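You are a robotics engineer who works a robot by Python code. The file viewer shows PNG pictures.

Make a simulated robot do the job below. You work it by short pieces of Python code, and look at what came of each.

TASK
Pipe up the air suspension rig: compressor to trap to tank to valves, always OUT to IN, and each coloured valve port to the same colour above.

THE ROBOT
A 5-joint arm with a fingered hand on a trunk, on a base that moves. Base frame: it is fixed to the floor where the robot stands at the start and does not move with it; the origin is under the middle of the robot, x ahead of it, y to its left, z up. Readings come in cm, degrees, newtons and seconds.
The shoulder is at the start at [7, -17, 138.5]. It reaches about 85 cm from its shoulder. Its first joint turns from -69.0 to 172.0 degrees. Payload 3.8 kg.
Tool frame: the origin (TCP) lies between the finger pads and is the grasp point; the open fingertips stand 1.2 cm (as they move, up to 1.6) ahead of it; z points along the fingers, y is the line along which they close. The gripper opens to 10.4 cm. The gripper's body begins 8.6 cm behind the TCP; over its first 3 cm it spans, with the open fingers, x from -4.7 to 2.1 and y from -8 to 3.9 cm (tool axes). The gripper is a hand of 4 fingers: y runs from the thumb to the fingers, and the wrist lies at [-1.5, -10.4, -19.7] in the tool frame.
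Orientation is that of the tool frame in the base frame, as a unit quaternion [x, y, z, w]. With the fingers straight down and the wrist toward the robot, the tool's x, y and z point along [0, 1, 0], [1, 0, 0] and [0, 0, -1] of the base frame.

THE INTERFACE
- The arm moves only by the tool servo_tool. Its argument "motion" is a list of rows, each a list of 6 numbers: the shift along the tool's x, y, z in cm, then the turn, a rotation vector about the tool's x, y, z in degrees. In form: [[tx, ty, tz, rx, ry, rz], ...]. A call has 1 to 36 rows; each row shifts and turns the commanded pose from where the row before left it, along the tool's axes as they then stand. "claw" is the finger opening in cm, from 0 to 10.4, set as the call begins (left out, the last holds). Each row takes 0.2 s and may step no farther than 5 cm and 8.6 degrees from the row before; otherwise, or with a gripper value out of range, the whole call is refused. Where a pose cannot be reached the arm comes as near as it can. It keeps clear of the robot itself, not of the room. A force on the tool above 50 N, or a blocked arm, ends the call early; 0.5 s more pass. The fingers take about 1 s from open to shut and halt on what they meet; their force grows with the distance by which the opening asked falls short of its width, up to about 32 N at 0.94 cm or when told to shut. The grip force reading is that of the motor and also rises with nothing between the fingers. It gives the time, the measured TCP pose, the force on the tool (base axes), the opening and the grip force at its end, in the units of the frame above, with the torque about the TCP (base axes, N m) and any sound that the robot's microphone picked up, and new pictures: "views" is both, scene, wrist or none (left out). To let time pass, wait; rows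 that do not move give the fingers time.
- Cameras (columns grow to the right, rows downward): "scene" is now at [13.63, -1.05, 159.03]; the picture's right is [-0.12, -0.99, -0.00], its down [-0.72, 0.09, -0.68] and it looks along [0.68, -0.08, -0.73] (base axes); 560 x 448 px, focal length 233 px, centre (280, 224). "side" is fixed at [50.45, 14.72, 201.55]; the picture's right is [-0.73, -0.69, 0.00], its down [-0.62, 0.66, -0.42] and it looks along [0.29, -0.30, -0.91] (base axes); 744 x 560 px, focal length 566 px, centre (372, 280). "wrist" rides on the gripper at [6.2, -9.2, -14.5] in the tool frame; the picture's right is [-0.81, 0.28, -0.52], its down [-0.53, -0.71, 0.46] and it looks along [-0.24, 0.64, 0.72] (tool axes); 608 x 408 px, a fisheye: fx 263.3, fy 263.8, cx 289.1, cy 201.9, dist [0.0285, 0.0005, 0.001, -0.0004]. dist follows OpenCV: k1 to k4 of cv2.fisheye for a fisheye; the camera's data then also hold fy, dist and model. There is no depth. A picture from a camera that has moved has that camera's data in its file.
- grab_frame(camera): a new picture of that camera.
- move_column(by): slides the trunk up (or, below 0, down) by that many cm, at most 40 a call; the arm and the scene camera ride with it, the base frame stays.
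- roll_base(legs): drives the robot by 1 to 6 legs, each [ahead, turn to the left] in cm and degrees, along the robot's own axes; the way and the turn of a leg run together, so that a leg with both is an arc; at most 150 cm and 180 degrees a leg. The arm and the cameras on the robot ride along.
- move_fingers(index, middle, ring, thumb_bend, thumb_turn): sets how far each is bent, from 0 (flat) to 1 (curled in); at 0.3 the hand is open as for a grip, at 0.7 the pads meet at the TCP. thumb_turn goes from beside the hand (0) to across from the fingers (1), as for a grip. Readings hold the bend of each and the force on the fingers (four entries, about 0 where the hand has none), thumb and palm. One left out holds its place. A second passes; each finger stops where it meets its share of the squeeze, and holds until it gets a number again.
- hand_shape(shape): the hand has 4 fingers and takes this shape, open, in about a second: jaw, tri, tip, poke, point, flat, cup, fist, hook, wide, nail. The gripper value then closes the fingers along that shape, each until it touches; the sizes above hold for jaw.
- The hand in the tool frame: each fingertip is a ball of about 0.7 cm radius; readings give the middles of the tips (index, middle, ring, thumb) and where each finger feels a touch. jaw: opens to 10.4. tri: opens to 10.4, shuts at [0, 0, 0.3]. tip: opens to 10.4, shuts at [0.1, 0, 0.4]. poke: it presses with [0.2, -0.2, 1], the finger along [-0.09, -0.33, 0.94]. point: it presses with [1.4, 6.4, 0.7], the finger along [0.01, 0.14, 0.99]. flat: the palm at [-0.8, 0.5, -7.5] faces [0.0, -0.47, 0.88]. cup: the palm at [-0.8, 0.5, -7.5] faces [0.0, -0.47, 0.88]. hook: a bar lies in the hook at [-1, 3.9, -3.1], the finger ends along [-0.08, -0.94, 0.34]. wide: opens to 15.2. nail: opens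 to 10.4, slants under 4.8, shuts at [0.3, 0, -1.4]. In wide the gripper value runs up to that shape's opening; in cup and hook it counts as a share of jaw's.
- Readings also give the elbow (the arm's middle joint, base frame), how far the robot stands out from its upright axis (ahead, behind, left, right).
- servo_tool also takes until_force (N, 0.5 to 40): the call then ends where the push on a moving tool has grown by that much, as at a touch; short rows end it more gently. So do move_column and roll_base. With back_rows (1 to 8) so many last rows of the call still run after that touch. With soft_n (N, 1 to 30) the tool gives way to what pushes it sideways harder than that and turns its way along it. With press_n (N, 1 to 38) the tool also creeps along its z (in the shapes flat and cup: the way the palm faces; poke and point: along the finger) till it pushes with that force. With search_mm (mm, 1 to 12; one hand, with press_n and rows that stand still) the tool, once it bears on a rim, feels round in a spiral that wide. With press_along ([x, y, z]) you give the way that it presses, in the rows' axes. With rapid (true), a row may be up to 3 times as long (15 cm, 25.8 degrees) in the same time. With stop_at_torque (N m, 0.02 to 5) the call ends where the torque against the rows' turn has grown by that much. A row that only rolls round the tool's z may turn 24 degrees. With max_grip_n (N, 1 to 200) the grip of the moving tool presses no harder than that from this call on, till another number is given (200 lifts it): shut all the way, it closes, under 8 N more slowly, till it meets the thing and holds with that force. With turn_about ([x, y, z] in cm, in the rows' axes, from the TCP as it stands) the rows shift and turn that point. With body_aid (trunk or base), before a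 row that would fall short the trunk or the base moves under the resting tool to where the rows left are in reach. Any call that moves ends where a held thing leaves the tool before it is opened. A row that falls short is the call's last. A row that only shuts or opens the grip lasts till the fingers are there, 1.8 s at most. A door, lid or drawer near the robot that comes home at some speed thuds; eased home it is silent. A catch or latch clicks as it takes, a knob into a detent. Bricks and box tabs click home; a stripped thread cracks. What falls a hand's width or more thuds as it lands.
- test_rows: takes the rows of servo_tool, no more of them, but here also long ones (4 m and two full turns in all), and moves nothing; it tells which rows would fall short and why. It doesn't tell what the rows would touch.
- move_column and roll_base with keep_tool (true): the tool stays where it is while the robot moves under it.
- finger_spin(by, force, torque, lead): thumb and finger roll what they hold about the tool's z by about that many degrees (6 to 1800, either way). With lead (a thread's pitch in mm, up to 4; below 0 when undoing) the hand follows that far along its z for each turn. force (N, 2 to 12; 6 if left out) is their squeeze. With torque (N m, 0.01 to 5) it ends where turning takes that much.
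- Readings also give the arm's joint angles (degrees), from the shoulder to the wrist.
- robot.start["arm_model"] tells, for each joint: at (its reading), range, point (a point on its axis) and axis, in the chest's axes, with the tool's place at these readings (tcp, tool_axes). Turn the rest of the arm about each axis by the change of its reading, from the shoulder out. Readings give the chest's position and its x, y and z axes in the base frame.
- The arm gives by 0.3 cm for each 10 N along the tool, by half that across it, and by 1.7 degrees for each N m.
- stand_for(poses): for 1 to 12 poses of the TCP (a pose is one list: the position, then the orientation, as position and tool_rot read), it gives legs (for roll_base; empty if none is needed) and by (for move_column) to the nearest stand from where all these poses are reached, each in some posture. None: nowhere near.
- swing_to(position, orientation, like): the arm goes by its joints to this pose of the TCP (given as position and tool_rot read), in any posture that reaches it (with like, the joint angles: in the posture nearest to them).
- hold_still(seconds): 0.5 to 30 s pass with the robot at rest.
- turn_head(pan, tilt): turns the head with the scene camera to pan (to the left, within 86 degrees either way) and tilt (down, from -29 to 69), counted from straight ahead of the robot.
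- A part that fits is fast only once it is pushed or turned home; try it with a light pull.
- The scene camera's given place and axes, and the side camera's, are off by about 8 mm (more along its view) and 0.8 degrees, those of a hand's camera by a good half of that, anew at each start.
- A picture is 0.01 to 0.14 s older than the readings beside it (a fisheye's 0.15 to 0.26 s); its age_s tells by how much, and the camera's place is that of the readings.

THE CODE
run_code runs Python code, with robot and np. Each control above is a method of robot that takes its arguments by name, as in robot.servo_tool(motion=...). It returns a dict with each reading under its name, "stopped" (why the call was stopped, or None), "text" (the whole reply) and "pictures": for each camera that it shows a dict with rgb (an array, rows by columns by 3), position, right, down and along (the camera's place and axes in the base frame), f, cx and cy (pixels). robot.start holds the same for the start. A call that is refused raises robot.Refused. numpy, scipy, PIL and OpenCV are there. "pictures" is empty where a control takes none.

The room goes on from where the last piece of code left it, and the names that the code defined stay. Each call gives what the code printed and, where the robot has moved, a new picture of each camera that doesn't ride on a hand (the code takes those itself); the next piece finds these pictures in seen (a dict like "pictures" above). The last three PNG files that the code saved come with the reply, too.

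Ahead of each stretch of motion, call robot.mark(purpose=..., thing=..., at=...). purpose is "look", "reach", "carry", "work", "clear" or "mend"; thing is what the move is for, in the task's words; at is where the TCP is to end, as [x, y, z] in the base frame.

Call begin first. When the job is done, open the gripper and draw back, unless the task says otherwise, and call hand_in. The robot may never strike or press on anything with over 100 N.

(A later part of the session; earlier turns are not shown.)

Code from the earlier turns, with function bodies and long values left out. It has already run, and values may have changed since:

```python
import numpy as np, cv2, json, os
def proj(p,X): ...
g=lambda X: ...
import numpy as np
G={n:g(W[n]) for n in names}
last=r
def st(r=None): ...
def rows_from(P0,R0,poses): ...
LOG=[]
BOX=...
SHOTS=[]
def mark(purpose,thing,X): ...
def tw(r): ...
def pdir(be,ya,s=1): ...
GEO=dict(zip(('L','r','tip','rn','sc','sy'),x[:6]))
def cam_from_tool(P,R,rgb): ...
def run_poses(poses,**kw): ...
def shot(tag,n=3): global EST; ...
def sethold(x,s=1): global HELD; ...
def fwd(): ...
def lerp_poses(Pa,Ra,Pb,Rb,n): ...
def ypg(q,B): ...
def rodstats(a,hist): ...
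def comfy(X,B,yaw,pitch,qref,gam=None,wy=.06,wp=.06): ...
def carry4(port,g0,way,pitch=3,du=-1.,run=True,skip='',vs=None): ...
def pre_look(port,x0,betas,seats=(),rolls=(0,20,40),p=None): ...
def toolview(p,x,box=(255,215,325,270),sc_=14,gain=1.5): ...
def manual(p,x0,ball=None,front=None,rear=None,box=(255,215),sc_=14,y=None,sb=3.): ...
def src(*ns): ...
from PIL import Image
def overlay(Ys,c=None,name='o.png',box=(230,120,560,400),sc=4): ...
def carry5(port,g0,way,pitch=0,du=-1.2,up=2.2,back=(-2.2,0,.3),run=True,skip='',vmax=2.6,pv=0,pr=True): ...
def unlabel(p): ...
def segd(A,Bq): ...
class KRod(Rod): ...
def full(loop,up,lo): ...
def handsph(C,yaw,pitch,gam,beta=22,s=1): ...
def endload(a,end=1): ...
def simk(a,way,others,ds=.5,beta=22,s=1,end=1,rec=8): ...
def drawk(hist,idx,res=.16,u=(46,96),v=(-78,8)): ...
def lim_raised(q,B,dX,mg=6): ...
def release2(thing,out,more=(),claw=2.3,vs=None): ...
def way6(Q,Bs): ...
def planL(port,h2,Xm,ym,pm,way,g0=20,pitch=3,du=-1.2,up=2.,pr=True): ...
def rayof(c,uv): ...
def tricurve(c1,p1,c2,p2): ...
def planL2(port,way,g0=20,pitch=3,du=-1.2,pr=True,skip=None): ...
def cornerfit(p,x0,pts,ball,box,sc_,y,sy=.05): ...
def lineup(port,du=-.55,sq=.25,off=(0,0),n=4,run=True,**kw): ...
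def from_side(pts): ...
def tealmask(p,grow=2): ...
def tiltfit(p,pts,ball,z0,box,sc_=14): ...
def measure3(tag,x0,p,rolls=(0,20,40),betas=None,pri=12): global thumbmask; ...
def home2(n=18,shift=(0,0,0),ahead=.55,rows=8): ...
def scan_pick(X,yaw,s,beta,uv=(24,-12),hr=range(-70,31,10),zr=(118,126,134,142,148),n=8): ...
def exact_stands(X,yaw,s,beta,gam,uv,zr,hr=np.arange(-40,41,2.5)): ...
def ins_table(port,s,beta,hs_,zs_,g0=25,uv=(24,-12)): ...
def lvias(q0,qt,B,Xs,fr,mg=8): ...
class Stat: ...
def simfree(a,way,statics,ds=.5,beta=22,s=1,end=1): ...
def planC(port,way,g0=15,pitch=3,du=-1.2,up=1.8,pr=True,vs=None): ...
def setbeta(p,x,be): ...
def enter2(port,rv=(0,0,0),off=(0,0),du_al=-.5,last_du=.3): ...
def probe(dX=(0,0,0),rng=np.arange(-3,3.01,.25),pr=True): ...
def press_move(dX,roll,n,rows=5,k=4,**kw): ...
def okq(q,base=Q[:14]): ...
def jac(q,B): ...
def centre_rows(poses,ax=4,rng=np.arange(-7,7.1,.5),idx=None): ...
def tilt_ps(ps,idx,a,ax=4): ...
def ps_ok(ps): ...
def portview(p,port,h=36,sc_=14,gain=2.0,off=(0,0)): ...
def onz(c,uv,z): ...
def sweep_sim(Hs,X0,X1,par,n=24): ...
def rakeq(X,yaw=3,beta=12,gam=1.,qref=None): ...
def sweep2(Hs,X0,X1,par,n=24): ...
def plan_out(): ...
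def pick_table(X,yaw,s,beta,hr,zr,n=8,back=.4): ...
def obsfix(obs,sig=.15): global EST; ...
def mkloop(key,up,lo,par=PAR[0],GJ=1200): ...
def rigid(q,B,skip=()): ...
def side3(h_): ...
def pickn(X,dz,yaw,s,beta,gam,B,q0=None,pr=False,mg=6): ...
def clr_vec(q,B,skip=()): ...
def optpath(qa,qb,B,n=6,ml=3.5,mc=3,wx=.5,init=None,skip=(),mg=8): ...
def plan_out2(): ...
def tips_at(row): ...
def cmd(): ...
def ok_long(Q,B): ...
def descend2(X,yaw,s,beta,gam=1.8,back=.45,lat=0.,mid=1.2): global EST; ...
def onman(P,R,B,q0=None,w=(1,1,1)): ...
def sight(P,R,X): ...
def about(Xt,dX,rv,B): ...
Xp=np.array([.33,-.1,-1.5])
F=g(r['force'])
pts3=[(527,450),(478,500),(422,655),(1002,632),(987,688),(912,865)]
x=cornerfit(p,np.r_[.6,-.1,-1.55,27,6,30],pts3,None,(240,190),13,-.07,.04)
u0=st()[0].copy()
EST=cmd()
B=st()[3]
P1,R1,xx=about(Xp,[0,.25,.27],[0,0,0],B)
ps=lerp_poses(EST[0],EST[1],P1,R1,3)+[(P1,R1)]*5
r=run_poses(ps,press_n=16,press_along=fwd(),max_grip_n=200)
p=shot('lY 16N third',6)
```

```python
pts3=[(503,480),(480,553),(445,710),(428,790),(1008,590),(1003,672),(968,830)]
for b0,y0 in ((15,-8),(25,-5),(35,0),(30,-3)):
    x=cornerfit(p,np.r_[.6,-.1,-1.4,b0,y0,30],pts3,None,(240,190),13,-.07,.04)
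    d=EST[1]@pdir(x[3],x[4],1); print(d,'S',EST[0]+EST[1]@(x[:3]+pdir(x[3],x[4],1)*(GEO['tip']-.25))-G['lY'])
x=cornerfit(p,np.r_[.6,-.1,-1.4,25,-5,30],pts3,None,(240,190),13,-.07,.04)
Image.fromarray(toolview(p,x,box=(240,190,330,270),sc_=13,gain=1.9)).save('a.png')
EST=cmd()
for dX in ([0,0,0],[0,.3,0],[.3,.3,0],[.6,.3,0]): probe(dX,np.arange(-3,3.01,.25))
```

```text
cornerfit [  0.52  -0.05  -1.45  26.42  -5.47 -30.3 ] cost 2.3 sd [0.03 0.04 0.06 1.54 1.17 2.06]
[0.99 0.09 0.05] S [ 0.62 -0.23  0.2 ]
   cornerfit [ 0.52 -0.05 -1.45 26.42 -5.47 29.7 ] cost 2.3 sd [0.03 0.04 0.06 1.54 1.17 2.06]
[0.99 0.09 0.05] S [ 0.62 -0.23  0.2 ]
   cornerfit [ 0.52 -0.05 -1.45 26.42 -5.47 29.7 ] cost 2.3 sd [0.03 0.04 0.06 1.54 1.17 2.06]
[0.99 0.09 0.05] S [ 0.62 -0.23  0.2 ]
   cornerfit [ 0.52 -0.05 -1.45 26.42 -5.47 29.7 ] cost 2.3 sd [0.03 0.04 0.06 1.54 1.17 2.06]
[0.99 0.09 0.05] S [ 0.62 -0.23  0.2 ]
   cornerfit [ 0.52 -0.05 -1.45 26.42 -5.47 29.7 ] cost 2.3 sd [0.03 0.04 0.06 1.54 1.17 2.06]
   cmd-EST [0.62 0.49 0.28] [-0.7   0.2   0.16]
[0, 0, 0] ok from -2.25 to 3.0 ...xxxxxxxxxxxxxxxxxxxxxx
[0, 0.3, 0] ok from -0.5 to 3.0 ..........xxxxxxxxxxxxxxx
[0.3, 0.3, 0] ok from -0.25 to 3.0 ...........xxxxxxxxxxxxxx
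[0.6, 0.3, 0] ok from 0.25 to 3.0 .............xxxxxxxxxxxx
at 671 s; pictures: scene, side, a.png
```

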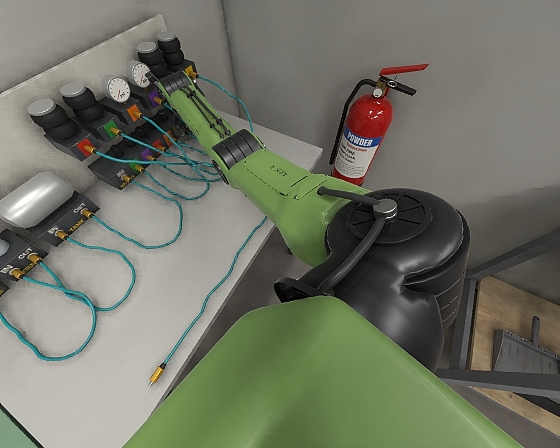

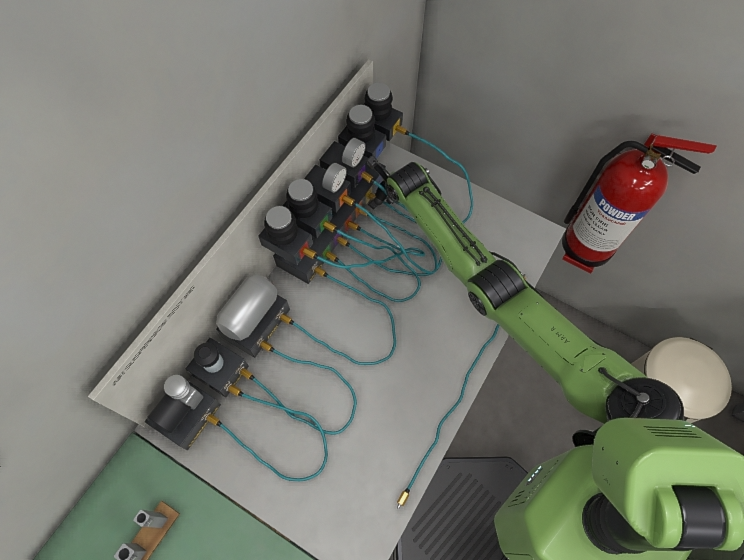

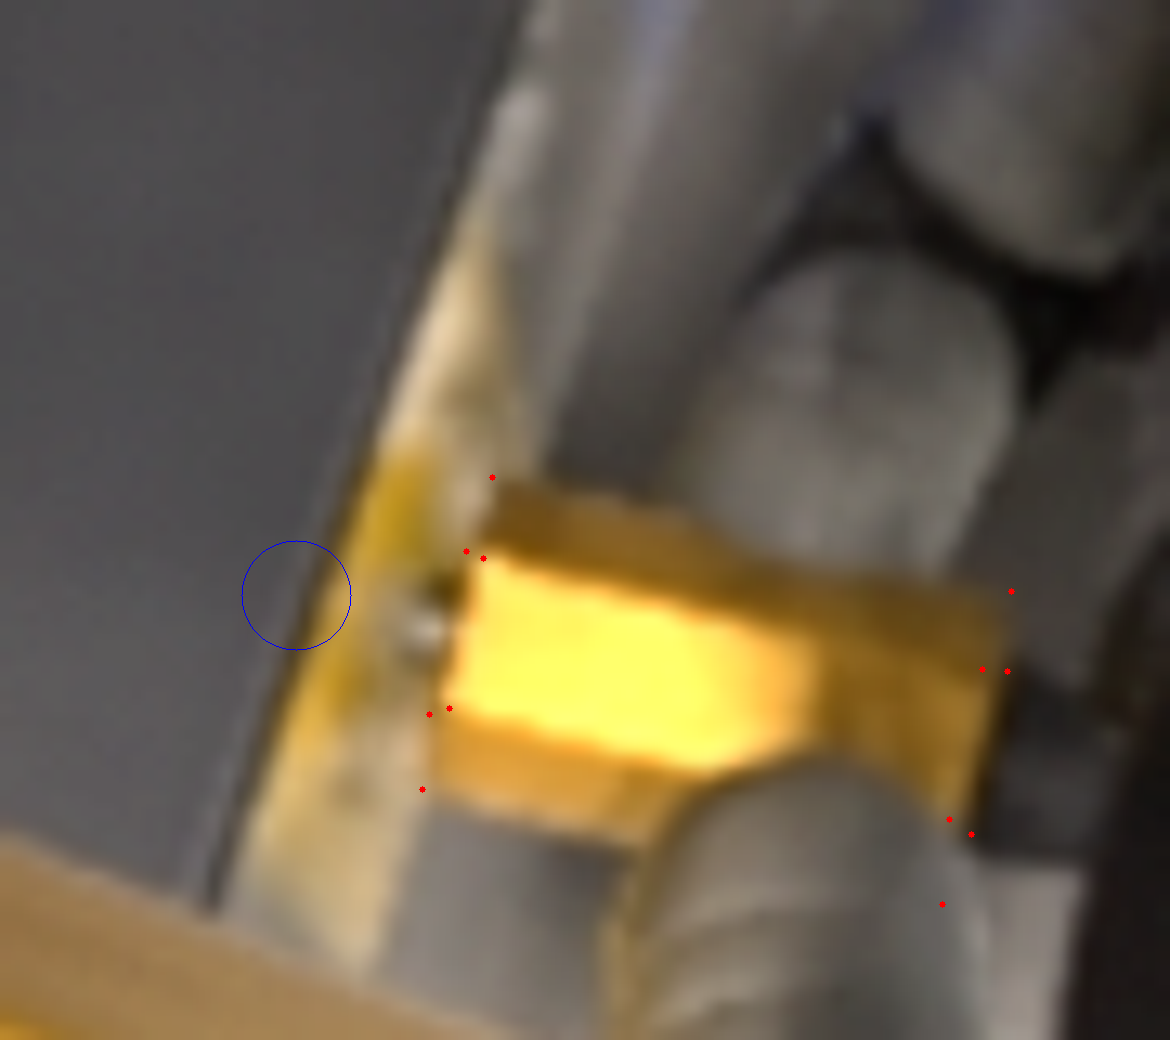

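```python
sethold(x,1)
B=st()[3]; u0=st()[0].copy()
P1,R1,xx=about(Xp,[.06,.22,.07],[0,0,0],B); print(xx)
P2,R2,xx=about(Xp,[.55,.38,.13],[0,-.5,0],B); print(xx)
ps=lerp_poses(EST[0],EST[1],P1,R1,2)+lerp_poses(P1,R1,P2,R2,3)+[(P2,R2)]*2
t=robot.test_rows(motion=rows_from(EST[0],EST[1],ps))['text']; print(t[:200]); assert t.startswith('every')
r=run_poses(ps); tw(r); print(g(r.get('mean force',r['force'])),g(r['force']),g(r['wrist_torque']),st()[0]-u0,r.get('heard'))
p=shot('lY push4',6)
Image.fromarray(np.clip(p['rgb']*1.7,0,255).astype(np.uint8)).crop((240,190,330,270)).resize((90*13,80*13),Image.LANCZOS).save('b.png')
```

```text
[ 1.54 -0.1   0.09]
[ 1.83 -0.12  0.1 ]
every row is in reach
fingertips at the last pose, as now bent (base frame): [[102.5, -40.0, 87.5], [99.6, -41.0, 91.1], [97.7, -41.1, 91.1], [101.5, -38.4, 88.3]]
t=672.4 stop=None P=[ 91.64 -59.36  86.26] q=[ 63.1  13.7  29.9 -67.   81.2] B=[ 23.66 -12.2  -12.22 119.17] F=[-21.1  -9.   -4.3] w=0.54 gf=32.1 {'mean force': [-18.65, -13.3, -3.42], 'touch': [[0.26, 0.76, -1.3], None, None, [-0.28, -0.56, -1.54]], "joints allow a turn about the tool's z of": [0.0, 0.0]}
   err [-0.82 -0.65 -0.42] [ 0.09  0.31 -1.18]
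   touch w [array([ 91.27, -60.57,  87.13]), None, None, array([ 90.68, -59.34,  87.61])] balls [array([ 91.43, -60.9 ,  87.06]), array([ 90.5 , -58.89,  87.81])] ff [37.0, 0.1, 0.0, 0.0, 31.2, 0.0]
[-20.98  -9.2   -3.42] [-21.08  -8.98  -4.3 ] [ 0.22 -0.29 -0.17] [0.34 0.36 0.  ] None
at 672 s; pictures: scene, side, b.png
```

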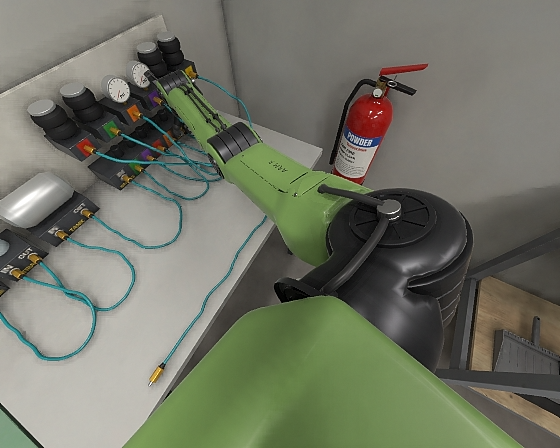

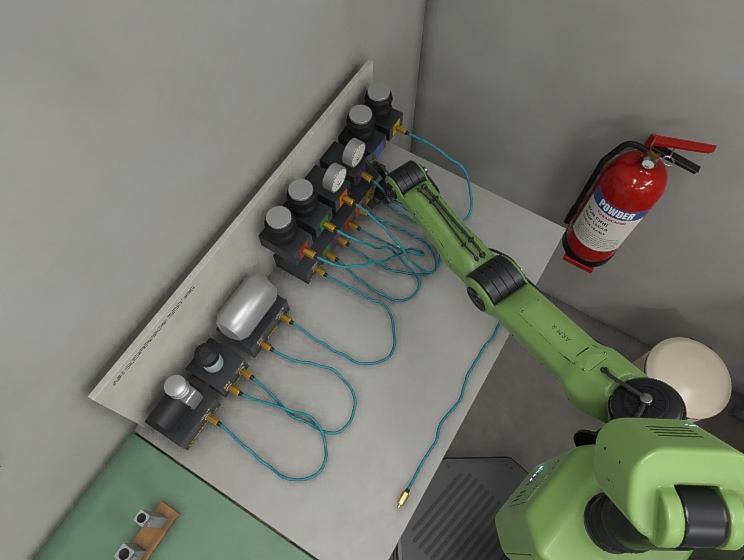

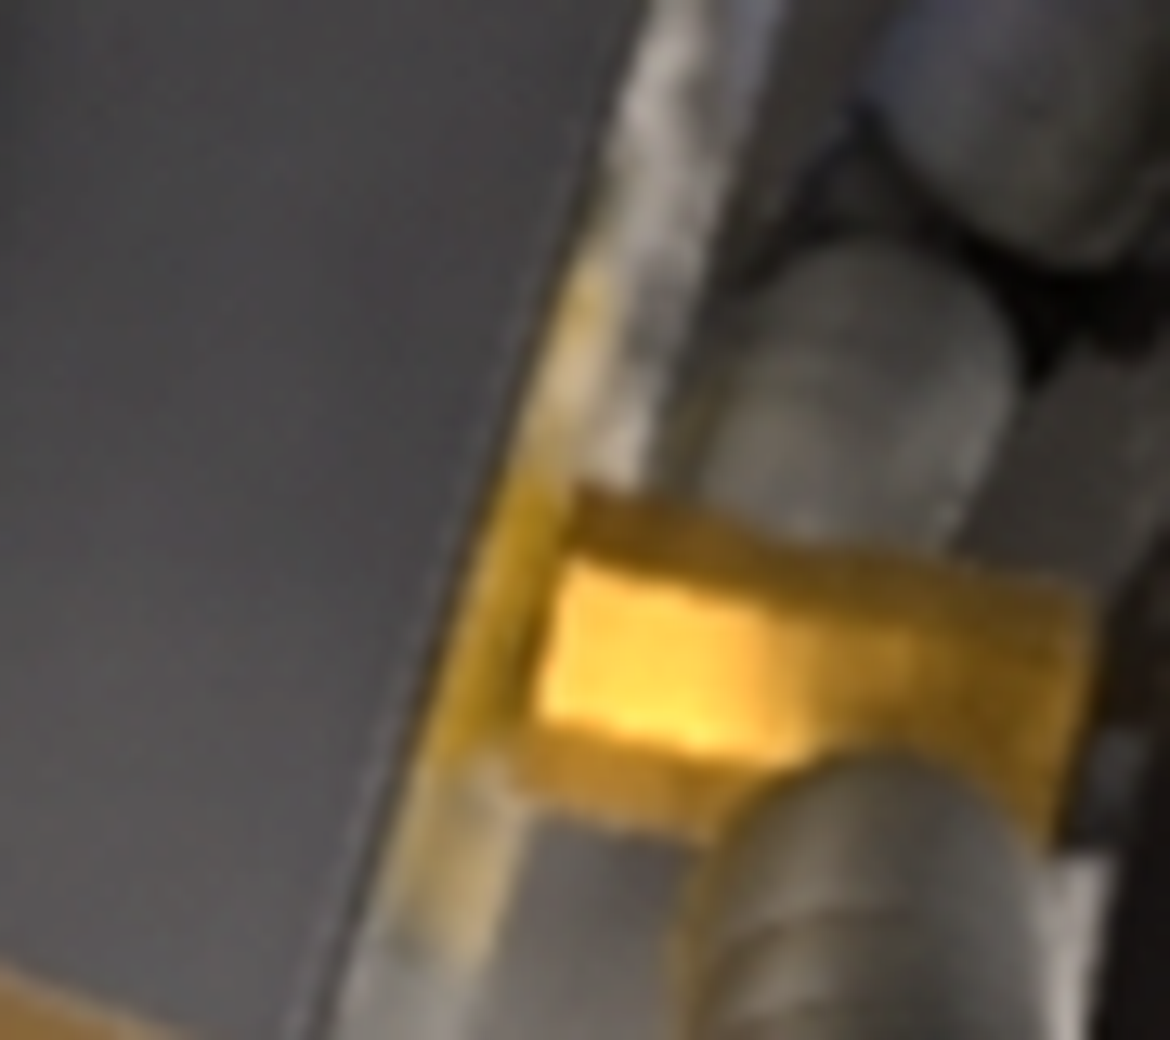

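```python
from scipy.ndimage import map_coordinates
import matplotlib; matplotlib.use('Agg')
```

```text
Traceback (most recent call last):
  File "code487", line 2, in <module>
    import matplotlib; matplotlib.use('Agg')
    ^^^^^^^^^^^^^^^^^
ModuleNotFoundError: No module named 'matplotlib'
at 672 s; pictures: none, as the robot has not moved
```

```python
from scipy.ndimage import map_coordinates
print([(i-len(SHOTS),s_['tag']) for i,s_ in enumerate(SHOTS)][-11:]); print(BOX.round(1))
def rect(s_,z,u0=90.2,u1=93.4,v0=-61.6,v1=-57.9,k=130):
    c=cam_from_tool(*s_['tool'],None); uu=np.arange(u1,u0,-1/k); vv=np.arange(v0,v1,1/k); A,Bv=np.meshgrid(uu,vv)
    uv=proj(c,np.stack([A,Bv,np.full_like(A,z)],-1).reshape(-1,3)).reshape(A.shape+(2,))
    return np.clip(np.stack([map_coordinates(s_['rgb'][...,ch].astype(float),[uv[...,1]-.5,uv[...,0]-.5],order=3) for ch in range(3)],-1)*1.8,0,255).astype(np.uint8),c['position']
ims=[]
for i in (-8,-7,-6,-5,-2,-1):
    im,cp=rect(SHOTS[i],88.22); im=im.copy(); cv2.putText(im,SHOTS[i]['tag'],(5,20),0,.6,(255,255,255),2); ims.append(im); print(SHOTS[i]['tag'],cp)
Image.fromarray(np.vstack([np.hstack(ims[:3]),np.hstack(ims[3:])])).save('a.png')
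```

```text
[(-11, 'lY eased'), (-10, 'lY lifted'), (-9, 'lY 12N'), (-8, 'lY 18N'), (-7, 'lY pulled'), (-6, 'lY pulled'), (-5, 'lY reseated'), (-4, 'lY 18N again'), (-3, 'lY regrip'), (-2, 'lY 16N third'), (-1, 'lY push4')]
[[  48.3  105.   -78.   120.    80.    85. ]
 [ 101.   103.1  -76.3   10.    85.   111.6]
 [ 104.6  112.1 -200.   200.     0.   250. ]
 [  92.1  101.1   -2.2    9.2   85.    90.6]
 [  93.6  100.1   -2.     9.    90.    98.8]
 [  92.1  101.1  -11.6   -3.1   85.    90.6]
 [  95.1  100.1   -9.8   -4.8   90.    96.6]
 [  92.1  101.1  -26.4  -13.3   85.    90.6]
 [  92.6  100.6  -26.4  -13.3   90.    99. ]
 [  92.1  101.1  -67.6  -33.6   85.    90.6]
 [  94.1  100.1  -66.   -39.    90.    95. ]
 [  92.1  101.1  -74.3  -31.9   97.6  102.2]
 [  93.9  100.3  -74.7  -31.4  102.   108.8]
 [  92.4   95.6  -60.   -46.   102.   109. ]
 [  30.    50.  -106.   -85.    50.   108. ]]
lY 18N [ 90.47 -57.41 102.87]
lY pulled [ 90.39 -57.27 102.8 ]
lY pulled [ 89.91 -57.03 102.8 ]
lY reseated [ 90.21 -57.21 102.83]
lY 16N third [ 90.24 -57.57 102.89]
lY push4 [ 90.56 -57.53 102.93]
at 672 s; pictures: a.png
```

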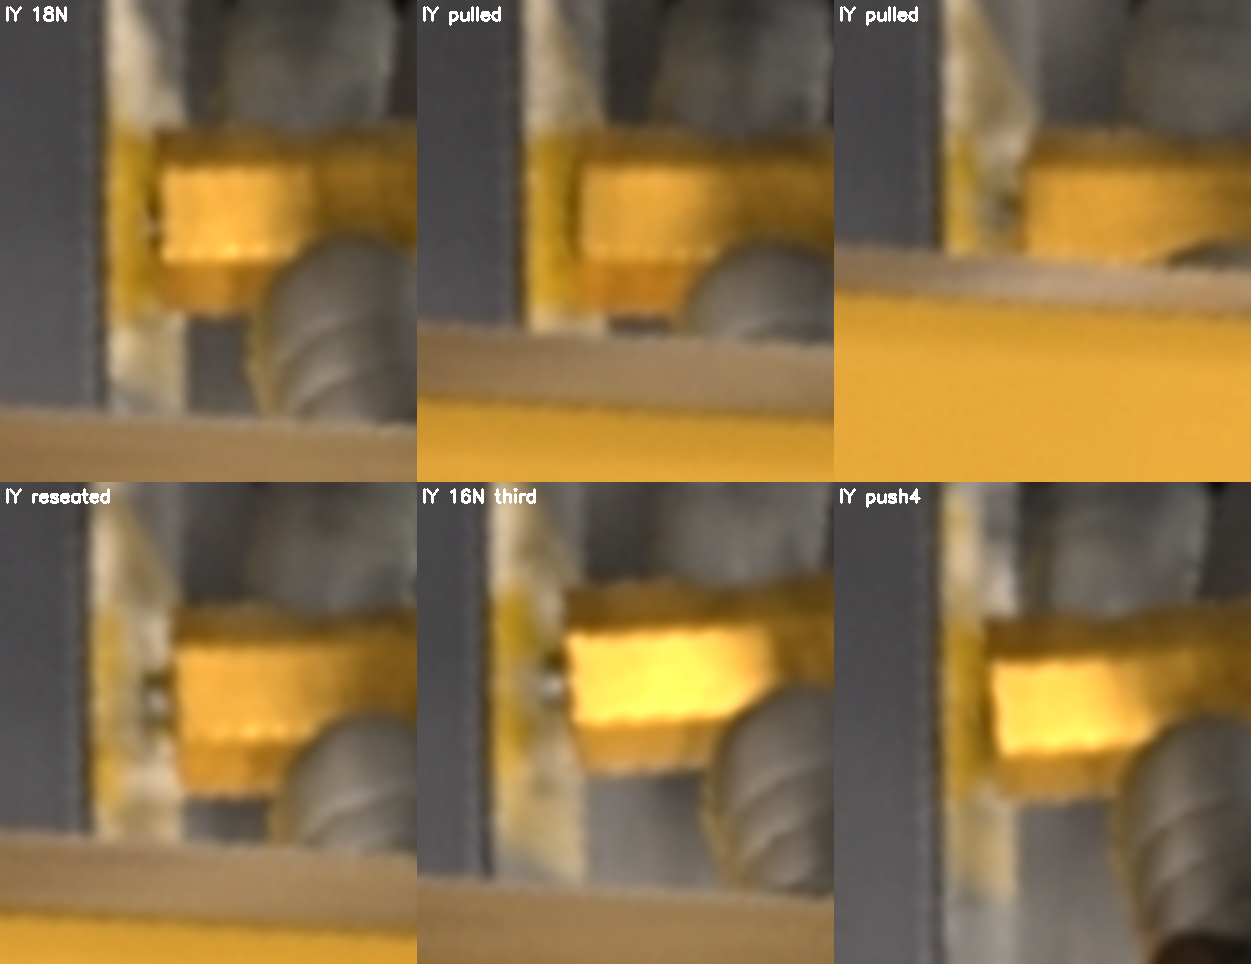

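```python
for i,r_ in enumerate(LOG):
    if r_.get('heard'):
        print('---',r_['heard'])
        for s_ in LOG[i-1:i+3]:
            print('  ',round(s_['time_s'],1),g(s_['position']).round(2),'F',g(s_['force']).round(1),'mean',g(s_['mean force']).round(1) if 'mean force' in s_ else None,'gf',s_['grasp_force'],s_.get('heard') or '')
```

```text
--- snap
   81.4 [90.35  1.92 86.62] F [-10.5  -0.5   0.6] mean [-10.1   0.2   0.4] gf 32.1 
   83.3 [90.72  1.84 86.64] F [-16.8  -0.1   3. ] mean [-15.1   0.3   2.1] gf 32.1 snap
   84.8 [90.69  1.99 86.63] F [ 5.2 -2.6  0.3] mean [ 1.3 -1.   0.2] gf 32.3 
   87.0 [90.69  2.03 86.65] F [0.3 0.6 0.8] mean [ 0.9 -0.7 -0.2] gf 0.0 
--- snap
   126.2 [91.07 -5.47 87.12] F [-9.5 -1.8 -2. ] mean [-9.3 -1.5 -2.5] gf 32.0 
   127.2 [91.43 -5.44 87.13] F [-9.9 -3.7 -2.3] mean None gf 32.2 snap
   128.8 [91.14 -5.42 87.09] F [ 3.8 -4.1 -2.3] mean [ 2.7 -4.6 -2.4] gf 32.0 
   130.7 [91.12 -5.42 87.16] F [0.7 0.3 0. ] mean [-0.1 -0.6 -1.1] gf 0.1 
--- snap
   162.1 [ 90.64 -24.02  86.72] F [-9.3 -1.5 -1.4] mean [-9.8 -1.3 -1.6] gf 32.1 
   163.5 [ 90.78 -24.04  86.73] F [-16.6   1.3  -3.8] mean [-14.5   0.5  -3.6] gf 32.1 snap
   165.2 [ 90.62 -24.07  86.53] F [ 2.9 -1.2 -3.1] mean [ 2.4 -1.3 -3.3] gf 31.7 
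   167.0 [ 90.41 -24.02  86.76] F [-0.2  0.2 -0.5] mean [ 0.4 -0.  -0.4] gf 0.1 
--- snap
   188.8 [90.08 -9.37 86.5 ] F [-2.9 -1.4 -2.5] mean [-2.2 -1.3 -2. ] gf 32.2 
   191.1 [90.77 -9.35 86.44] F [-17.4   0.6   0.7] mean [-12.1   0.1  -0.1] gf 32.1 snap
   192.7 [90.67 -9.32 86.51] F [ 5.  -2.1 -0.6] mean [ 2.5 -1.4 -1. ] gf 32.2 
   194.9 [90.67 -9.29 86.53] F [0.2 0.3 0.1] mean [ 0.4 -0.5 -0.3] gf 0.1 
--- snap
   240.3 [ 90.84 -16.69  86.78] F [-4.4 -2.  -1.2] mean None gf 32.4 
   242.3 [ 91.53 -16.72  86.74] F [-16.1  -3.2  -0.3] mean [-11.7  -2.9  -0.7] gf 32.1 snap
   243.9 [ 91.31 -16.81  86.87] F [ 5.1 -4.5 -0.4] mean [ 2.4 -4.1 -0.8] gf 32.5 
   247.0 [ 91.16 -16.45  86.93] F [ 0.4  0.5 -0.2] mean [ 0.  -0.7 -0. ] gf 0.1 
--- snap
   273.3 [ 91.46 -37.23  86.98] F [-2.5  0.2 -7.5] mean None gf 32.3 
   274.1 [ 91.57 -37.21  86.95] F [-10.4  -0.6  -6. ] mean None gf 32.3 snap
   275.7 [ 91.48 -37.28  86.89] F [ 6.3 -1.5 -6.3] mean [ 3.7 -2.7 -5.8] gf 32.2 
   278.3 [ 91.52 -37.24  86.87] F [ 0.1 -0.1  0.1] mean [-0.1 -0.7 -0.6] gf 0.0 
--- snap
   316.9 [ 90.39 -41.38  86.63] F [-4.6 -1.3 -3.4] mean [-3.1 -1.2 -3.6] gf 32.5 
   319.1 [ 91.08 -41.27  86.64] F [-16.6   0.6  -0.5] mean [-12.6   0.4  -1.7] gf 31.5 snap
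   320.7 [ 90.85 -41.2   86.81] F [ 3.5  2.  -4.4] mean [ 1.3  2.  -4.9] gf 32.3 
   323.5 [ 90.8  -41.05  86.63] F [ 0.3 -0.3 -0.8] mean [ 0.2 -0.6 -0.9] gf 0.1 
--- snap
   348.3 [ 90.61 -42.45  99.21] F [-3.1 -1.4  0.5] mean [-3.  -0.3  0.7] gf 31.8 
   350.4 [ 91.3  -42.36  99.31] F [-14.7  -0.8   2.5] mean [-11.1  -0.1   1. ] gf 31.8 snap
   352.2 [ 91.2  -42.54  99.38] F [ 3.4 -2.6  1.3] mean [ 2.  -2.4  0.9] gf 32.0 
   354.4 [ 91.18 -42.41  99.44] F [0.1 0.3 0.1] mean [ 0.4 -0.9 -0.5] gf 0.0 
--- snap
   376.9 [ 91.2  -57.46  99.44] F [-5.9  1.1 -1.6] mean [-5.4  1.4 -1.8] gf 31.9 
   378.7 [ 91.74 -57.44  99.47] F [-17.    2.2  -0.1] mean [-12.    1.2  -1.2] gf 32.0 snap
   380.3 [ 91.44 -57.5   99.66] F [ 5.5  0.8 -2.1] mean [ 1.7 -0.8 -1.8] gf 32.2 
   382.4 [ 91.43 -57.54  99.71] F [ 0.   0.  -0.1] mean [ 0.8  0.2 -1. ] gf 0.0 
--- snap
   418.1 [ 90.63 -45.53  86.07] F [-8.6 -1.2 -2. ] mean [-9.  -1.8 -2. ] gf 32.0 
   420.1 [ 91.19 -45.56  86.16] F [-15.9   2.    0.4] mean [-15.2   0.3  -1.1] gf 31.2 snap
   421.7 [ 90.87 -45.52  86.36] F [ 4.6  0.8 -1.8] mean [ 2.  -0.2 -2.5] gf 32.1 
   424.1 [ 91.12 -45.27  86.41] F [-1.  -1.1  1.3] mean [-1.3 -2.1  0. ] gf 0.1 
--- snap
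   454.6 [ 91.14 -35.15  99.38] F [-6.5  0.5 -4.2] mean [-6.5  1.1 -3.1] gf 32.3 
   456.4 [ 91.69 -35.05  99.52] F [-13.8   1.   -4.1] mean [-10.6   1.4  -3.8] gf 32.1 snap
   458.0 [ 91.4  -35.2   99.54] F [ 4.6  0.8 -1.6] mean [ 1.8  0.3 -2.8] gf 32.3 
   460.3 [ 91.4  -35.19  99.56] F [-0.3  0.4 -0.5] mean [ 0.4 -0.2 -0.7] gf 0.0 
--- snap
   515.1 [ 90.86 -50.67  86.29] F [-12.2  -0.7   1.3] mean [-12.   -0.5   1. ] gf 32.3 
   516.6 [ 91.22 -50.68  86.28] F [-15.3   3.2  -0.4] mean [-13.5   1.9  -0.3] gf 31.9 snap
   518.2 [ 90.93 -50.56  86.37] F [ 5.5  1.6 -1.3] mean [ 2.   1.2 -1.4] gf 32.4 
   518.9 [ 90.76 -50.75  86.4 ] F [ 0.7  1.3 -0.2] mean None gf 0.1 
--- snap
   543.5 [ 90.56 -55.21  86.56] F [-2.3 -0.1 -3.6] mean None gf 12.7 
   545.6 [ 91.47 -55.44  86.63] F [-14.7   2.5  -0.9] mean [-11.5   1.1  -2.2] gf 21.6 snap
   547.4 [ 91.07 -55.21  86.56] F [ 4.9  2.5 -4. ] mean [ 2.2  2.2 -4. ] gf 22.3 
   548.0 [ 90.91 -55.64  86.91] F [ 0.1  0.4 -1.1] mean None gf 0.1 
--- snap
   579.5 [ 90.82 -49.57  98.76] F [-3.8 -1.2 -0.3] mean [-5.  -0.7 -1. ] gf 14.0 
   581.5 [ 91.49 -49.83  98.59] F [-14.4   2.7  -2.7] mean [-10.7   1.5  -2.4] gf 32.3 snap
   582.6 [ 91.27 -49.68  98.6 ] F [ 4.2  0.1 -1.7] mean [-1.1  0.4 -1.4] gf 30.2 
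   584.4 [ 91.17 -49.91  98.78] F [-0.1 -0.1  0.3] mean [ 1.   0.4 -0.2] gf 0.0 
--- snap
   615.9 [ 91.53 -72.44  99.78] F [-10.3   2.1  -0.3] mean [-7.8  1.4  0.5] gf 31.9 
   618.1 [ 92.06 -72.41  99.8 ] F [-16.8   2.5   0.1] mean [-13.7   1.6   0.7] gf 31.9 snap
   619.3 [ 91.78 -72.37  99.83] F [ 7.5 -0.2  1.5] mean [-0.5 -0.7  1.4] gf 32.0 
   622.0 [ 91.72 -72.43  99.87] F [ 0.2 -0.2 -0.6] mean [ 0.9  0.1 -0.1] gf 0.0 
--- snap
   659.0 [ 91.01 -59.4   86.13] F [-11.   -2.6  -5.4] mean [-10.2  -2.5  -4.3] gf 32.0 
   661.0 [ 91.5  -59.41  86.22] F [-16.8  -4.3  -4.8] mean [-15.3  -4.8  -5.2] gf 31.2 snap
   661.9 [ 91.31 -59.4   86.16] F [ 1.7 -4.6 -3.5] mean None gf 31.8 
   663.3 [ 90.89 -59.43  86.2 ] F [ 8.5 -0.3 -2. ] mean [ 9.  -0.2 -2.1] gf 31.7
at 672 s; pictures: none, as the robot has not moved
```

```python
EST=cmd(); B=st()[3]; u0=st()[0].copy()
P1,R1,xx=about(Xp,[-1.0,-.42,-.14],[0,0,0],B); print(xx)
ps=lerp_poses(EST[0],EST[1],P1,R1,4)+[(P1,R1)]*2
t=robot.test_rows(motion=rows_from(EST[0],EST[1],ps))['text']; print(t[:30]); assert t.startswith('every')
r=run_poses(ps); tw(r); print(g(r.get('mean force',r['force'])),g(r['force']),g(r['wrist_torque']),st()[0]-u0,r.get('heard'))
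p=shot('lY unloaded',6)
Image.fromarray(np.hstack([rect(SHOTS[i],88.22)[0] for i in (-9,-8,-1)])).save('a.png')
```

```text
cmd-EST [0.75 0.6  0.38] [-0.1  -0.23  1.06]
[-0.97  0.06 -0.05]
every row is in reach
fingerti
t=673.9 stop=None P=[ 91.43 -59.31  86.35] q=[ 60.1  14.   36.5 -70.3  80.9] B=[ 24.08 -12.05 -12.11 119.21] F=[ 1.3 -5.  -3.8] w=0.42 gf=31.9 {'mean force': [0.47, -5.5, -3.65], 'touch': [[0.37, 0.66, -1.3], None, None, [0.0, -0.63, -1.48]], "joints allow a turn about the tool's z of": [0.0, 0.0]}
   err [-0.04 -0.14 -0.21] [ 0.04  0.62 -0.61]
   touch w [array([ 91.17, -60.42,  87.32]), None, None, array([ 90.75, -59.23,  87.81])] balls [array([ 91.24, -60.83,  87.18]), array([ 90.62, -58.86,  87.98])] ff [33.5, 0.0, 0.0, 0.0, 33.1, 0.0]
[-0.67 -5.48 -3.65] [ 1.31 -4.97 -3.8 ] [ 0.15  0.09 -0.01] [-0.21  0.05  0.09] None
at 674 s; pictures: scene, side, a.png
```

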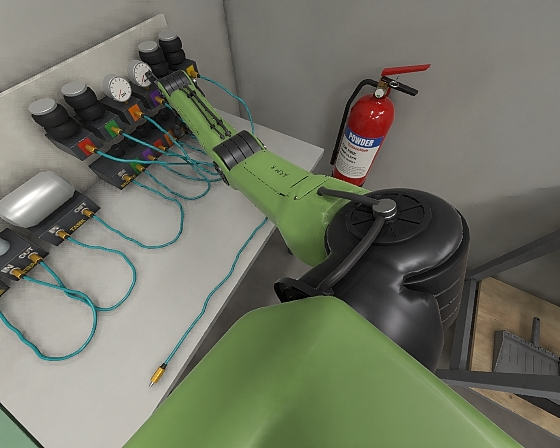

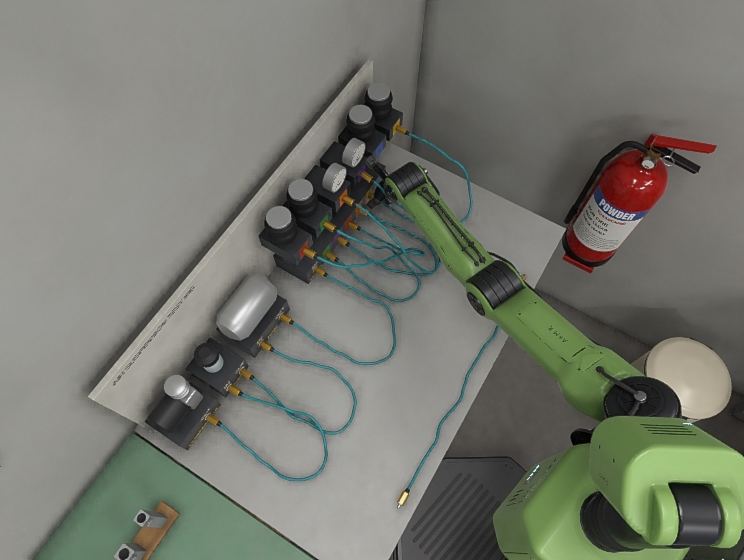

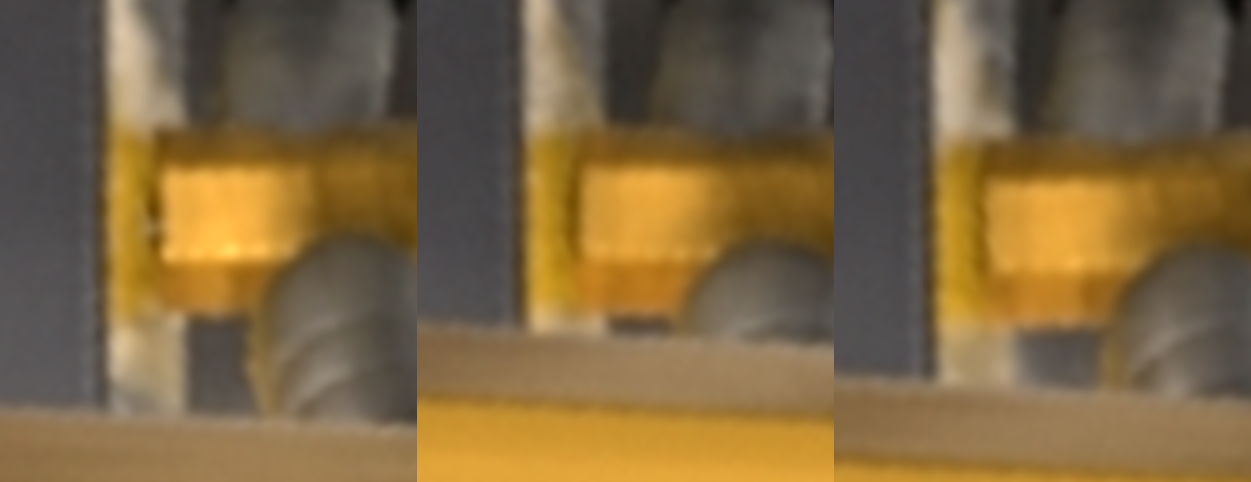

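```python
Image.fromarray(np.clip(p['rgb']*1.9,0,255).astype(np.uint8)).crop((240,190,330,270)).resize((90*13,80*13),Image.LANCZOS).save('b.png')
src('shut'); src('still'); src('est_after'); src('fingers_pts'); print(last['fingertips'],last['bend'])
for r_ in LOG[-22:-12]: print(round(r_['time_s'],1),r_['grip_width'],r_['grasp_force'],r_['fingertips'][0],r_['fingertips'][3],r_.get('touch'))
```

```text
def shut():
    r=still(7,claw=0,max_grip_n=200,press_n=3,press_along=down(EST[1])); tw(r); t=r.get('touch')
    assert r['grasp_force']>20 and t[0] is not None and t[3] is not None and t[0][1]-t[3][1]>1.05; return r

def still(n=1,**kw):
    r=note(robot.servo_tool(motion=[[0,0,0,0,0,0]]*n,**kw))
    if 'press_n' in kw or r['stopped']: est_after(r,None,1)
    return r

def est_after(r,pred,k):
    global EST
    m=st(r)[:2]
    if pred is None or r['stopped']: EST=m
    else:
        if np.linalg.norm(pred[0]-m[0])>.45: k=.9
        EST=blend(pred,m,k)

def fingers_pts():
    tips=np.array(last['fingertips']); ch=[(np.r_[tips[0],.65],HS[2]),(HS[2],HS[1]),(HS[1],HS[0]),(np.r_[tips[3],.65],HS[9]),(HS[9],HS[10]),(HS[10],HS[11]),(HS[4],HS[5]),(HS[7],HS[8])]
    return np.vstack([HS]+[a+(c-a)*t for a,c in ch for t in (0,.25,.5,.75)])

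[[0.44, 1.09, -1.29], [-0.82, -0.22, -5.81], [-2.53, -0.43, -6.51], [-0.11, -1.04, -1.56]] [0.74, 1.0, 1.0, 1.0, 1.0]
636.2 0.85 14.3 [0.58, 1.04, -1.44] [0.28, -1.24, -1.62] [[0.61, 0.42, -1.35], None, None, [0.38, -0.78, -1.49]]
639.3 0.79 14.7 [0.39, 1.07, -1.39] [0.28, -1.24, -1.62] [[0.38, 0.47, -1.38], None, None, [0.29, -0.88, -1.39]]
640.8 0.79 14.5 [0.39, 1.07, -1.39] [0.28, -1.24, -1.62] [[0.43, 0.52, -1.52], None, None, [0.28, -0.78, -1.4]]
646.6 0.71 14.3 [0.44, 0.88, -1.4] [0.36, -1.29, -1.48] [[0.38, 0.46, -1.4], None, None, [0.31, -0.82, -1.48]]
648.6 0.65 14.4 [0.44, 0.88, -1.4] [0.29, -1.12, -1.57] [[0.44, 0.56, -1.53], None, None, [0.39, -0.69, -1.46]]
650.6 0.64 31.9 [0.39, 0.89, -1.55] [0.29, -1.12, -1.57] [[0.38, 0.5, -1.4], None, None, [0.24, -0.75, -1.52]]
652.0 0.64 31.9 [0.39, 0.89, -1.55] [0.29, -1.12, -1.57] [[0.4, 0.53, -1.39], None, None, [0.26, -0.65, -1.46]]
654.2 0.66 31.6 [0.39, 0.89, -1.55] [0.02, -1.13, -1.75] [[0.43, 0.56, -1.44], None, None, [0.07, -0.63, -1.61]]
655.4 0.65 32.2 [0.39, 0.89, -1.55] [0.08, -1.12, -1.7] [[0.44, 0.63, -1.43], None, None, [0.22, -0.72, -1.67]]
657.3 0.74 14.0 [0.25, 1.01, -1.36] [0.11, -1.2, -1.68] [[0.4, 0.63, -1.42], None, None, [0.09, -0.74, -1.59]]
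at 674 s; pictures: b.png
```

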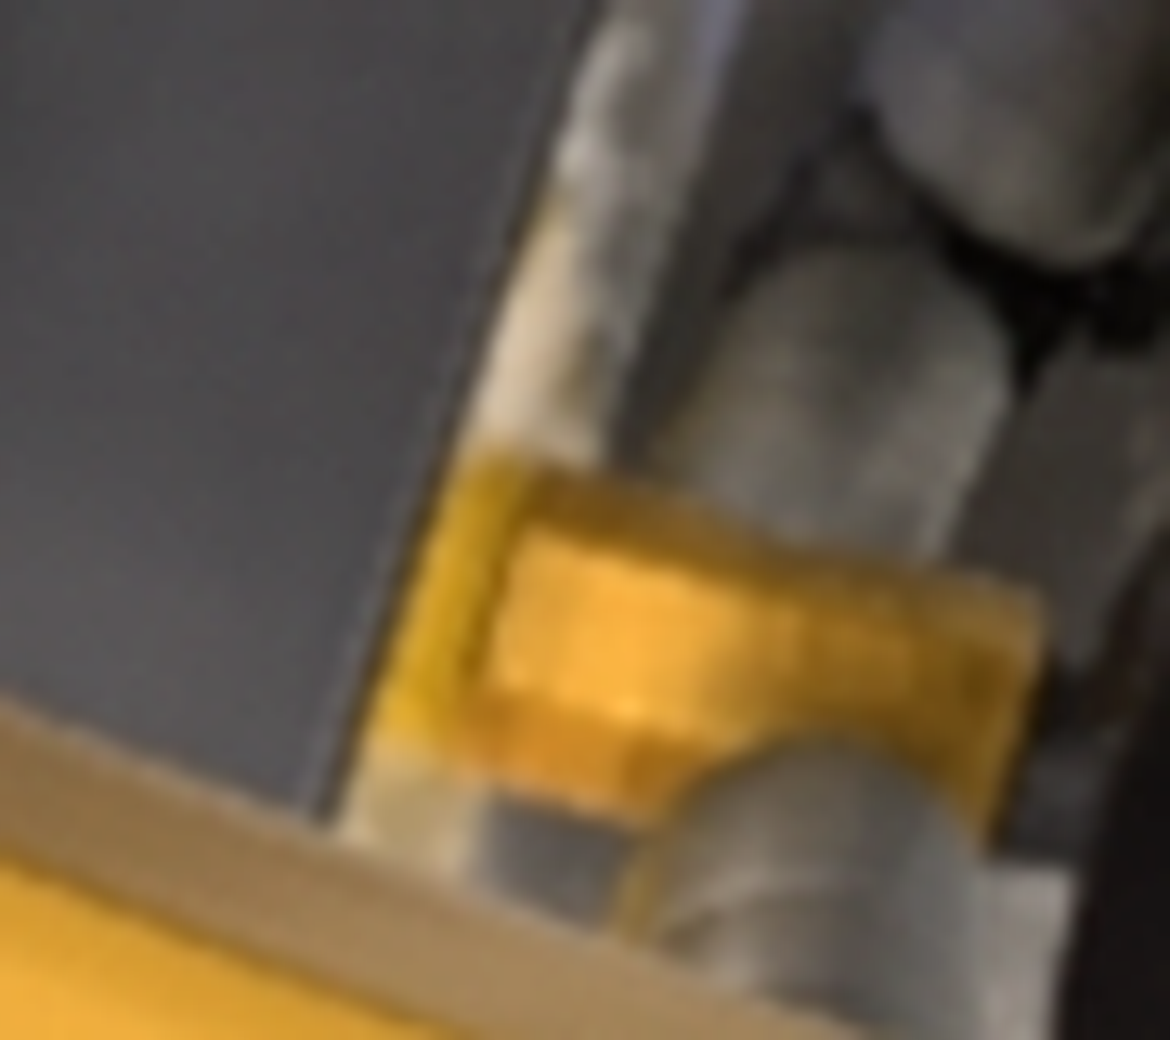

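```python
pts3=[(535,462),(515,535),(487,690),(455,758),(1045,590),(1040,665),(990,835)]
x=cornerfit(p,np.r_[.5,-.05,-1.55,26,-2,30],pts3,None,(240,190),13,-.02,.04); print(EST[1]@pdir(x[3],x[4],1))
R=EST[1]; dC=R@(x[:3]-np.array([.66,-.1,-1.45])); print('hand shift wanted',dC)
meas=st()[0].copy(); EST=cmd(); B=st()[3]
dX=dC-(EST[0]-meas); print(dX)
mark('mend','yellow hose plug: fresh grip to draw it clear and seat it again',meas+dC)
P1,R1,xx=about(Xp,dX*[0,.8,.8],[0,0,0],B); P2,R2,xx=about(Xp,dX,[0,0,0],B); print(xx)
ps=lerp_poses(EST[0],EST[1],P1,R1,2)+[(P1,R1)]+lerp_poses(P1,R1,P2,R2,2)
t=robot.test_rows(motion=rows_from(EST[0],EST[1],ps))['text']; print(t[:30]); assert t.startswith('every') and np.linalg.norm(dX)<.7
r=run_poses(ps,claw=1.9); tw(r); print(g(r['force']),g(r['wrist_torque']),st()[0]-meas,r.get('heard'),r['fingertips'])
p=shot('lY opened',6)
Image.fromarray(np.clip(p['rgb']*1.9,0,255).astype(np.uint8)).crop((240,190,330,270)).resize((90*13,80*13),Image.LANCZOS).save('b.png')
```

```text
cornerfit [ 0.46 -0.01 -1.6  26.98 -2.42 27.93] cost 2.5 sd [0.03 0.04 0.06 1.44 1.12 2.02]
[1.   0.05 0.03]
hand shift wanted [-0.24 -0.1  -0.  ]
   cmd-EST [0.01 0.1  0.14] [-0.05 -0.33  0.38]
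[-0.28 -0.27 -0.22]
[-0.93  0.05 -0.05]
every row is in reach
fingerti
t=675.7 stop=None P=[ 91.07 -59.72  86.31] q=[ 59.1  14.2  37.9 -70.3  80.3] B=[ 24.01 -12.06 -12.18 119.23] F=[-0.2 -0.8  1.2] w=1.91 gf=0.1 {"joints allow a turn about the tool's z of": [0.0, 0.0]}
   err [-0.12 -0.29 -0.03] [ 0.25  0.34 -0.2 ]
   touch w [] balls [array([ 90.66, -61.78,  86.83]), array([ 90.64, -58.64,  88.38])] ff [0.0, 0.1, 0.0, 0.1, 0.1, 0.1]
[-0.16 -0.78  1.2 ] [0.02 0.09 0.03] [-0.36 -0.41 -0.04] None [[0.19, 1.71, -1.3], [-0.95, -0.39, -4.71], [-2.46, -0.68, -5.49], [0.34, -1.78, -1.54]]
at 676 s; pictures: scene, side, b.png
```

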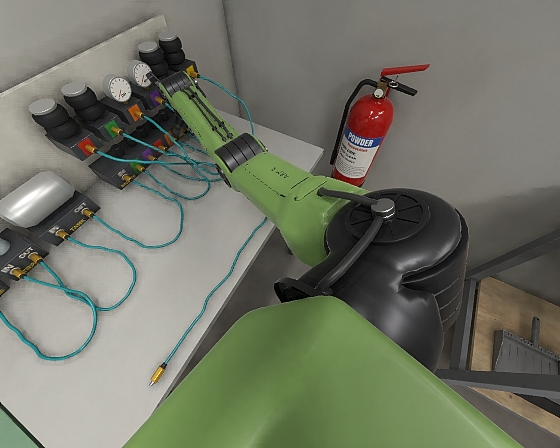

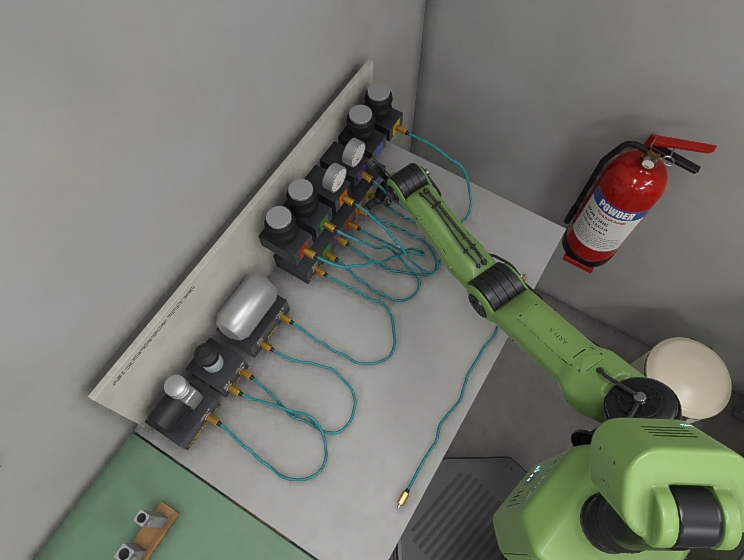

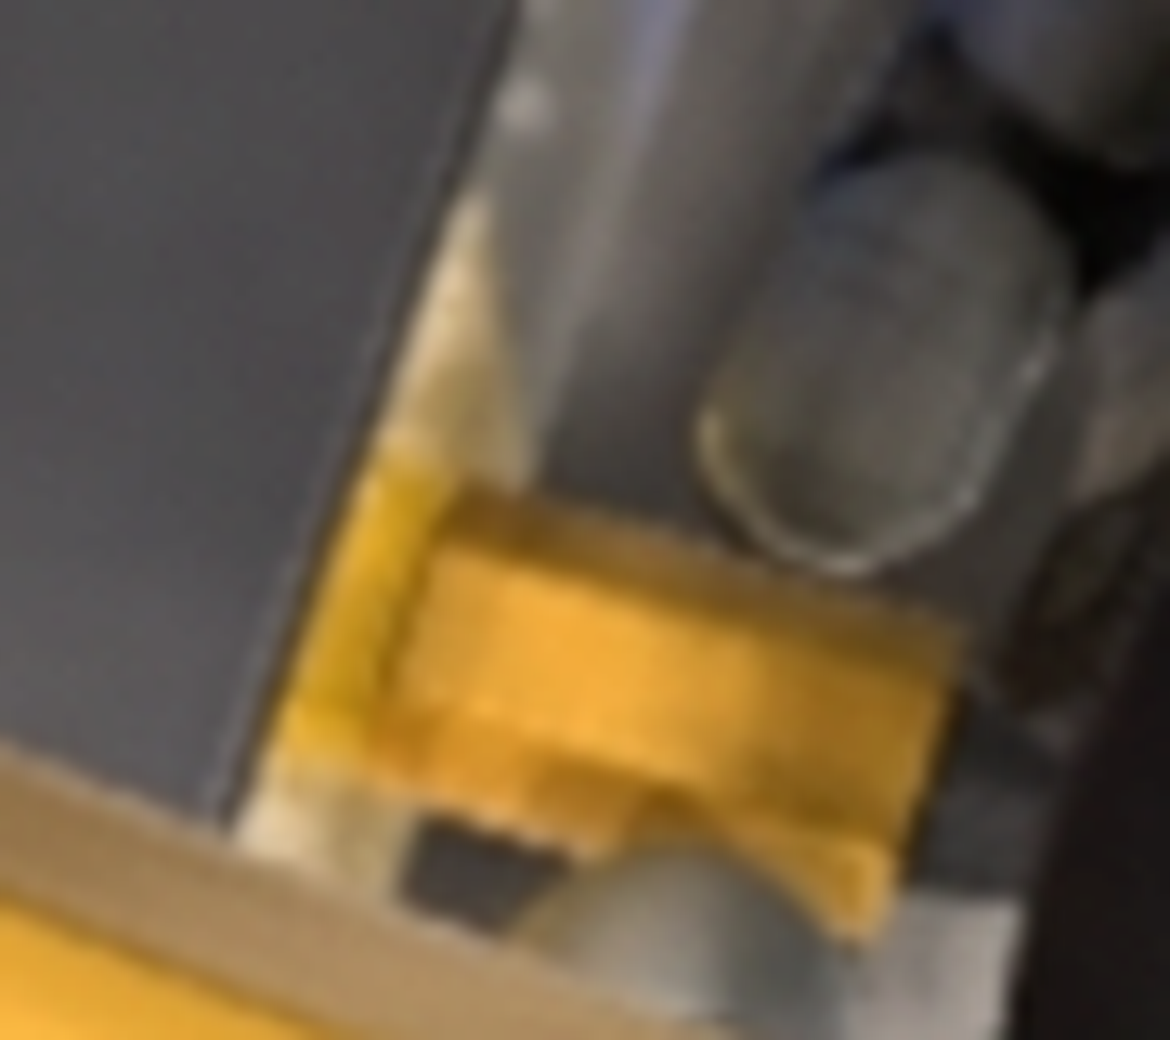

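```python
pts3=[(462,482),(430,550),(392,700),(362,765),(968,633),(950,700),(900,845),(872,940)]
for y_,sy_ in ((-.2,.3),(-.1,.04),(-.25,.04),(-.4,.04)):
    x=cornerfit(p,np.r_[.7,-.2,-1.4,26,0,30],pts3,None,(240,190),13,y_,sy_); print(EST[1]@pdir(x[3],x[4],1))
P,R=st()[:2]; print('by world',R.T@(G['lY']-[1.3,0,0]-P-[.15,.27,-.0]))
Image.fromarray(np.clip(p['rgb']*1.3,0,255).astype(np.uint8)).resize((1216,816)).save('c.png')
c=cam_from_tool(P,R,p['rgb']); print(c['position'], R.T@((G['lY']-[1.3,0,0])-c['position'])/np.linalg.norm((G['lY']-[1.3,0,0])-c['position']))
```

```text
cornerfit [ 0.66 -0.14 -1.27 24.4  -1.37 27.75] cost 5.3 sd [0.05 0.08 0.11 1.36 1.06 1.68]
[1.   0.02 0.06]
   cornerfit [ 0.62 -0.1  -1.23 24.7  -0.28 24.64] cost 5.3 sd [0.03 0.04 0.06 1.54 1.12 2.34]
[1.   0.   0.05]
   cornerfit [ 0.71 -0.24 -1.43 23.81 -1.31 25.29] cost 5.4 sd [0.03 0.04 0.06 1.45 1.08 1.91]
[1.   0.01 0.07]
   cornerfit [ 0.78 -0.37 -1.6  22.93 -1.83 24.95] cost 7.3 sd [0.03 0.04 0.06 1.4  1.04 1.86]
[1.   0.02 0.09]
by world [ 0.48 -0.19 -1.22]
[ 90.   -57.4  102.92] [-0.34  0.51  0.79]
at 676 s; pictures: c.png
```

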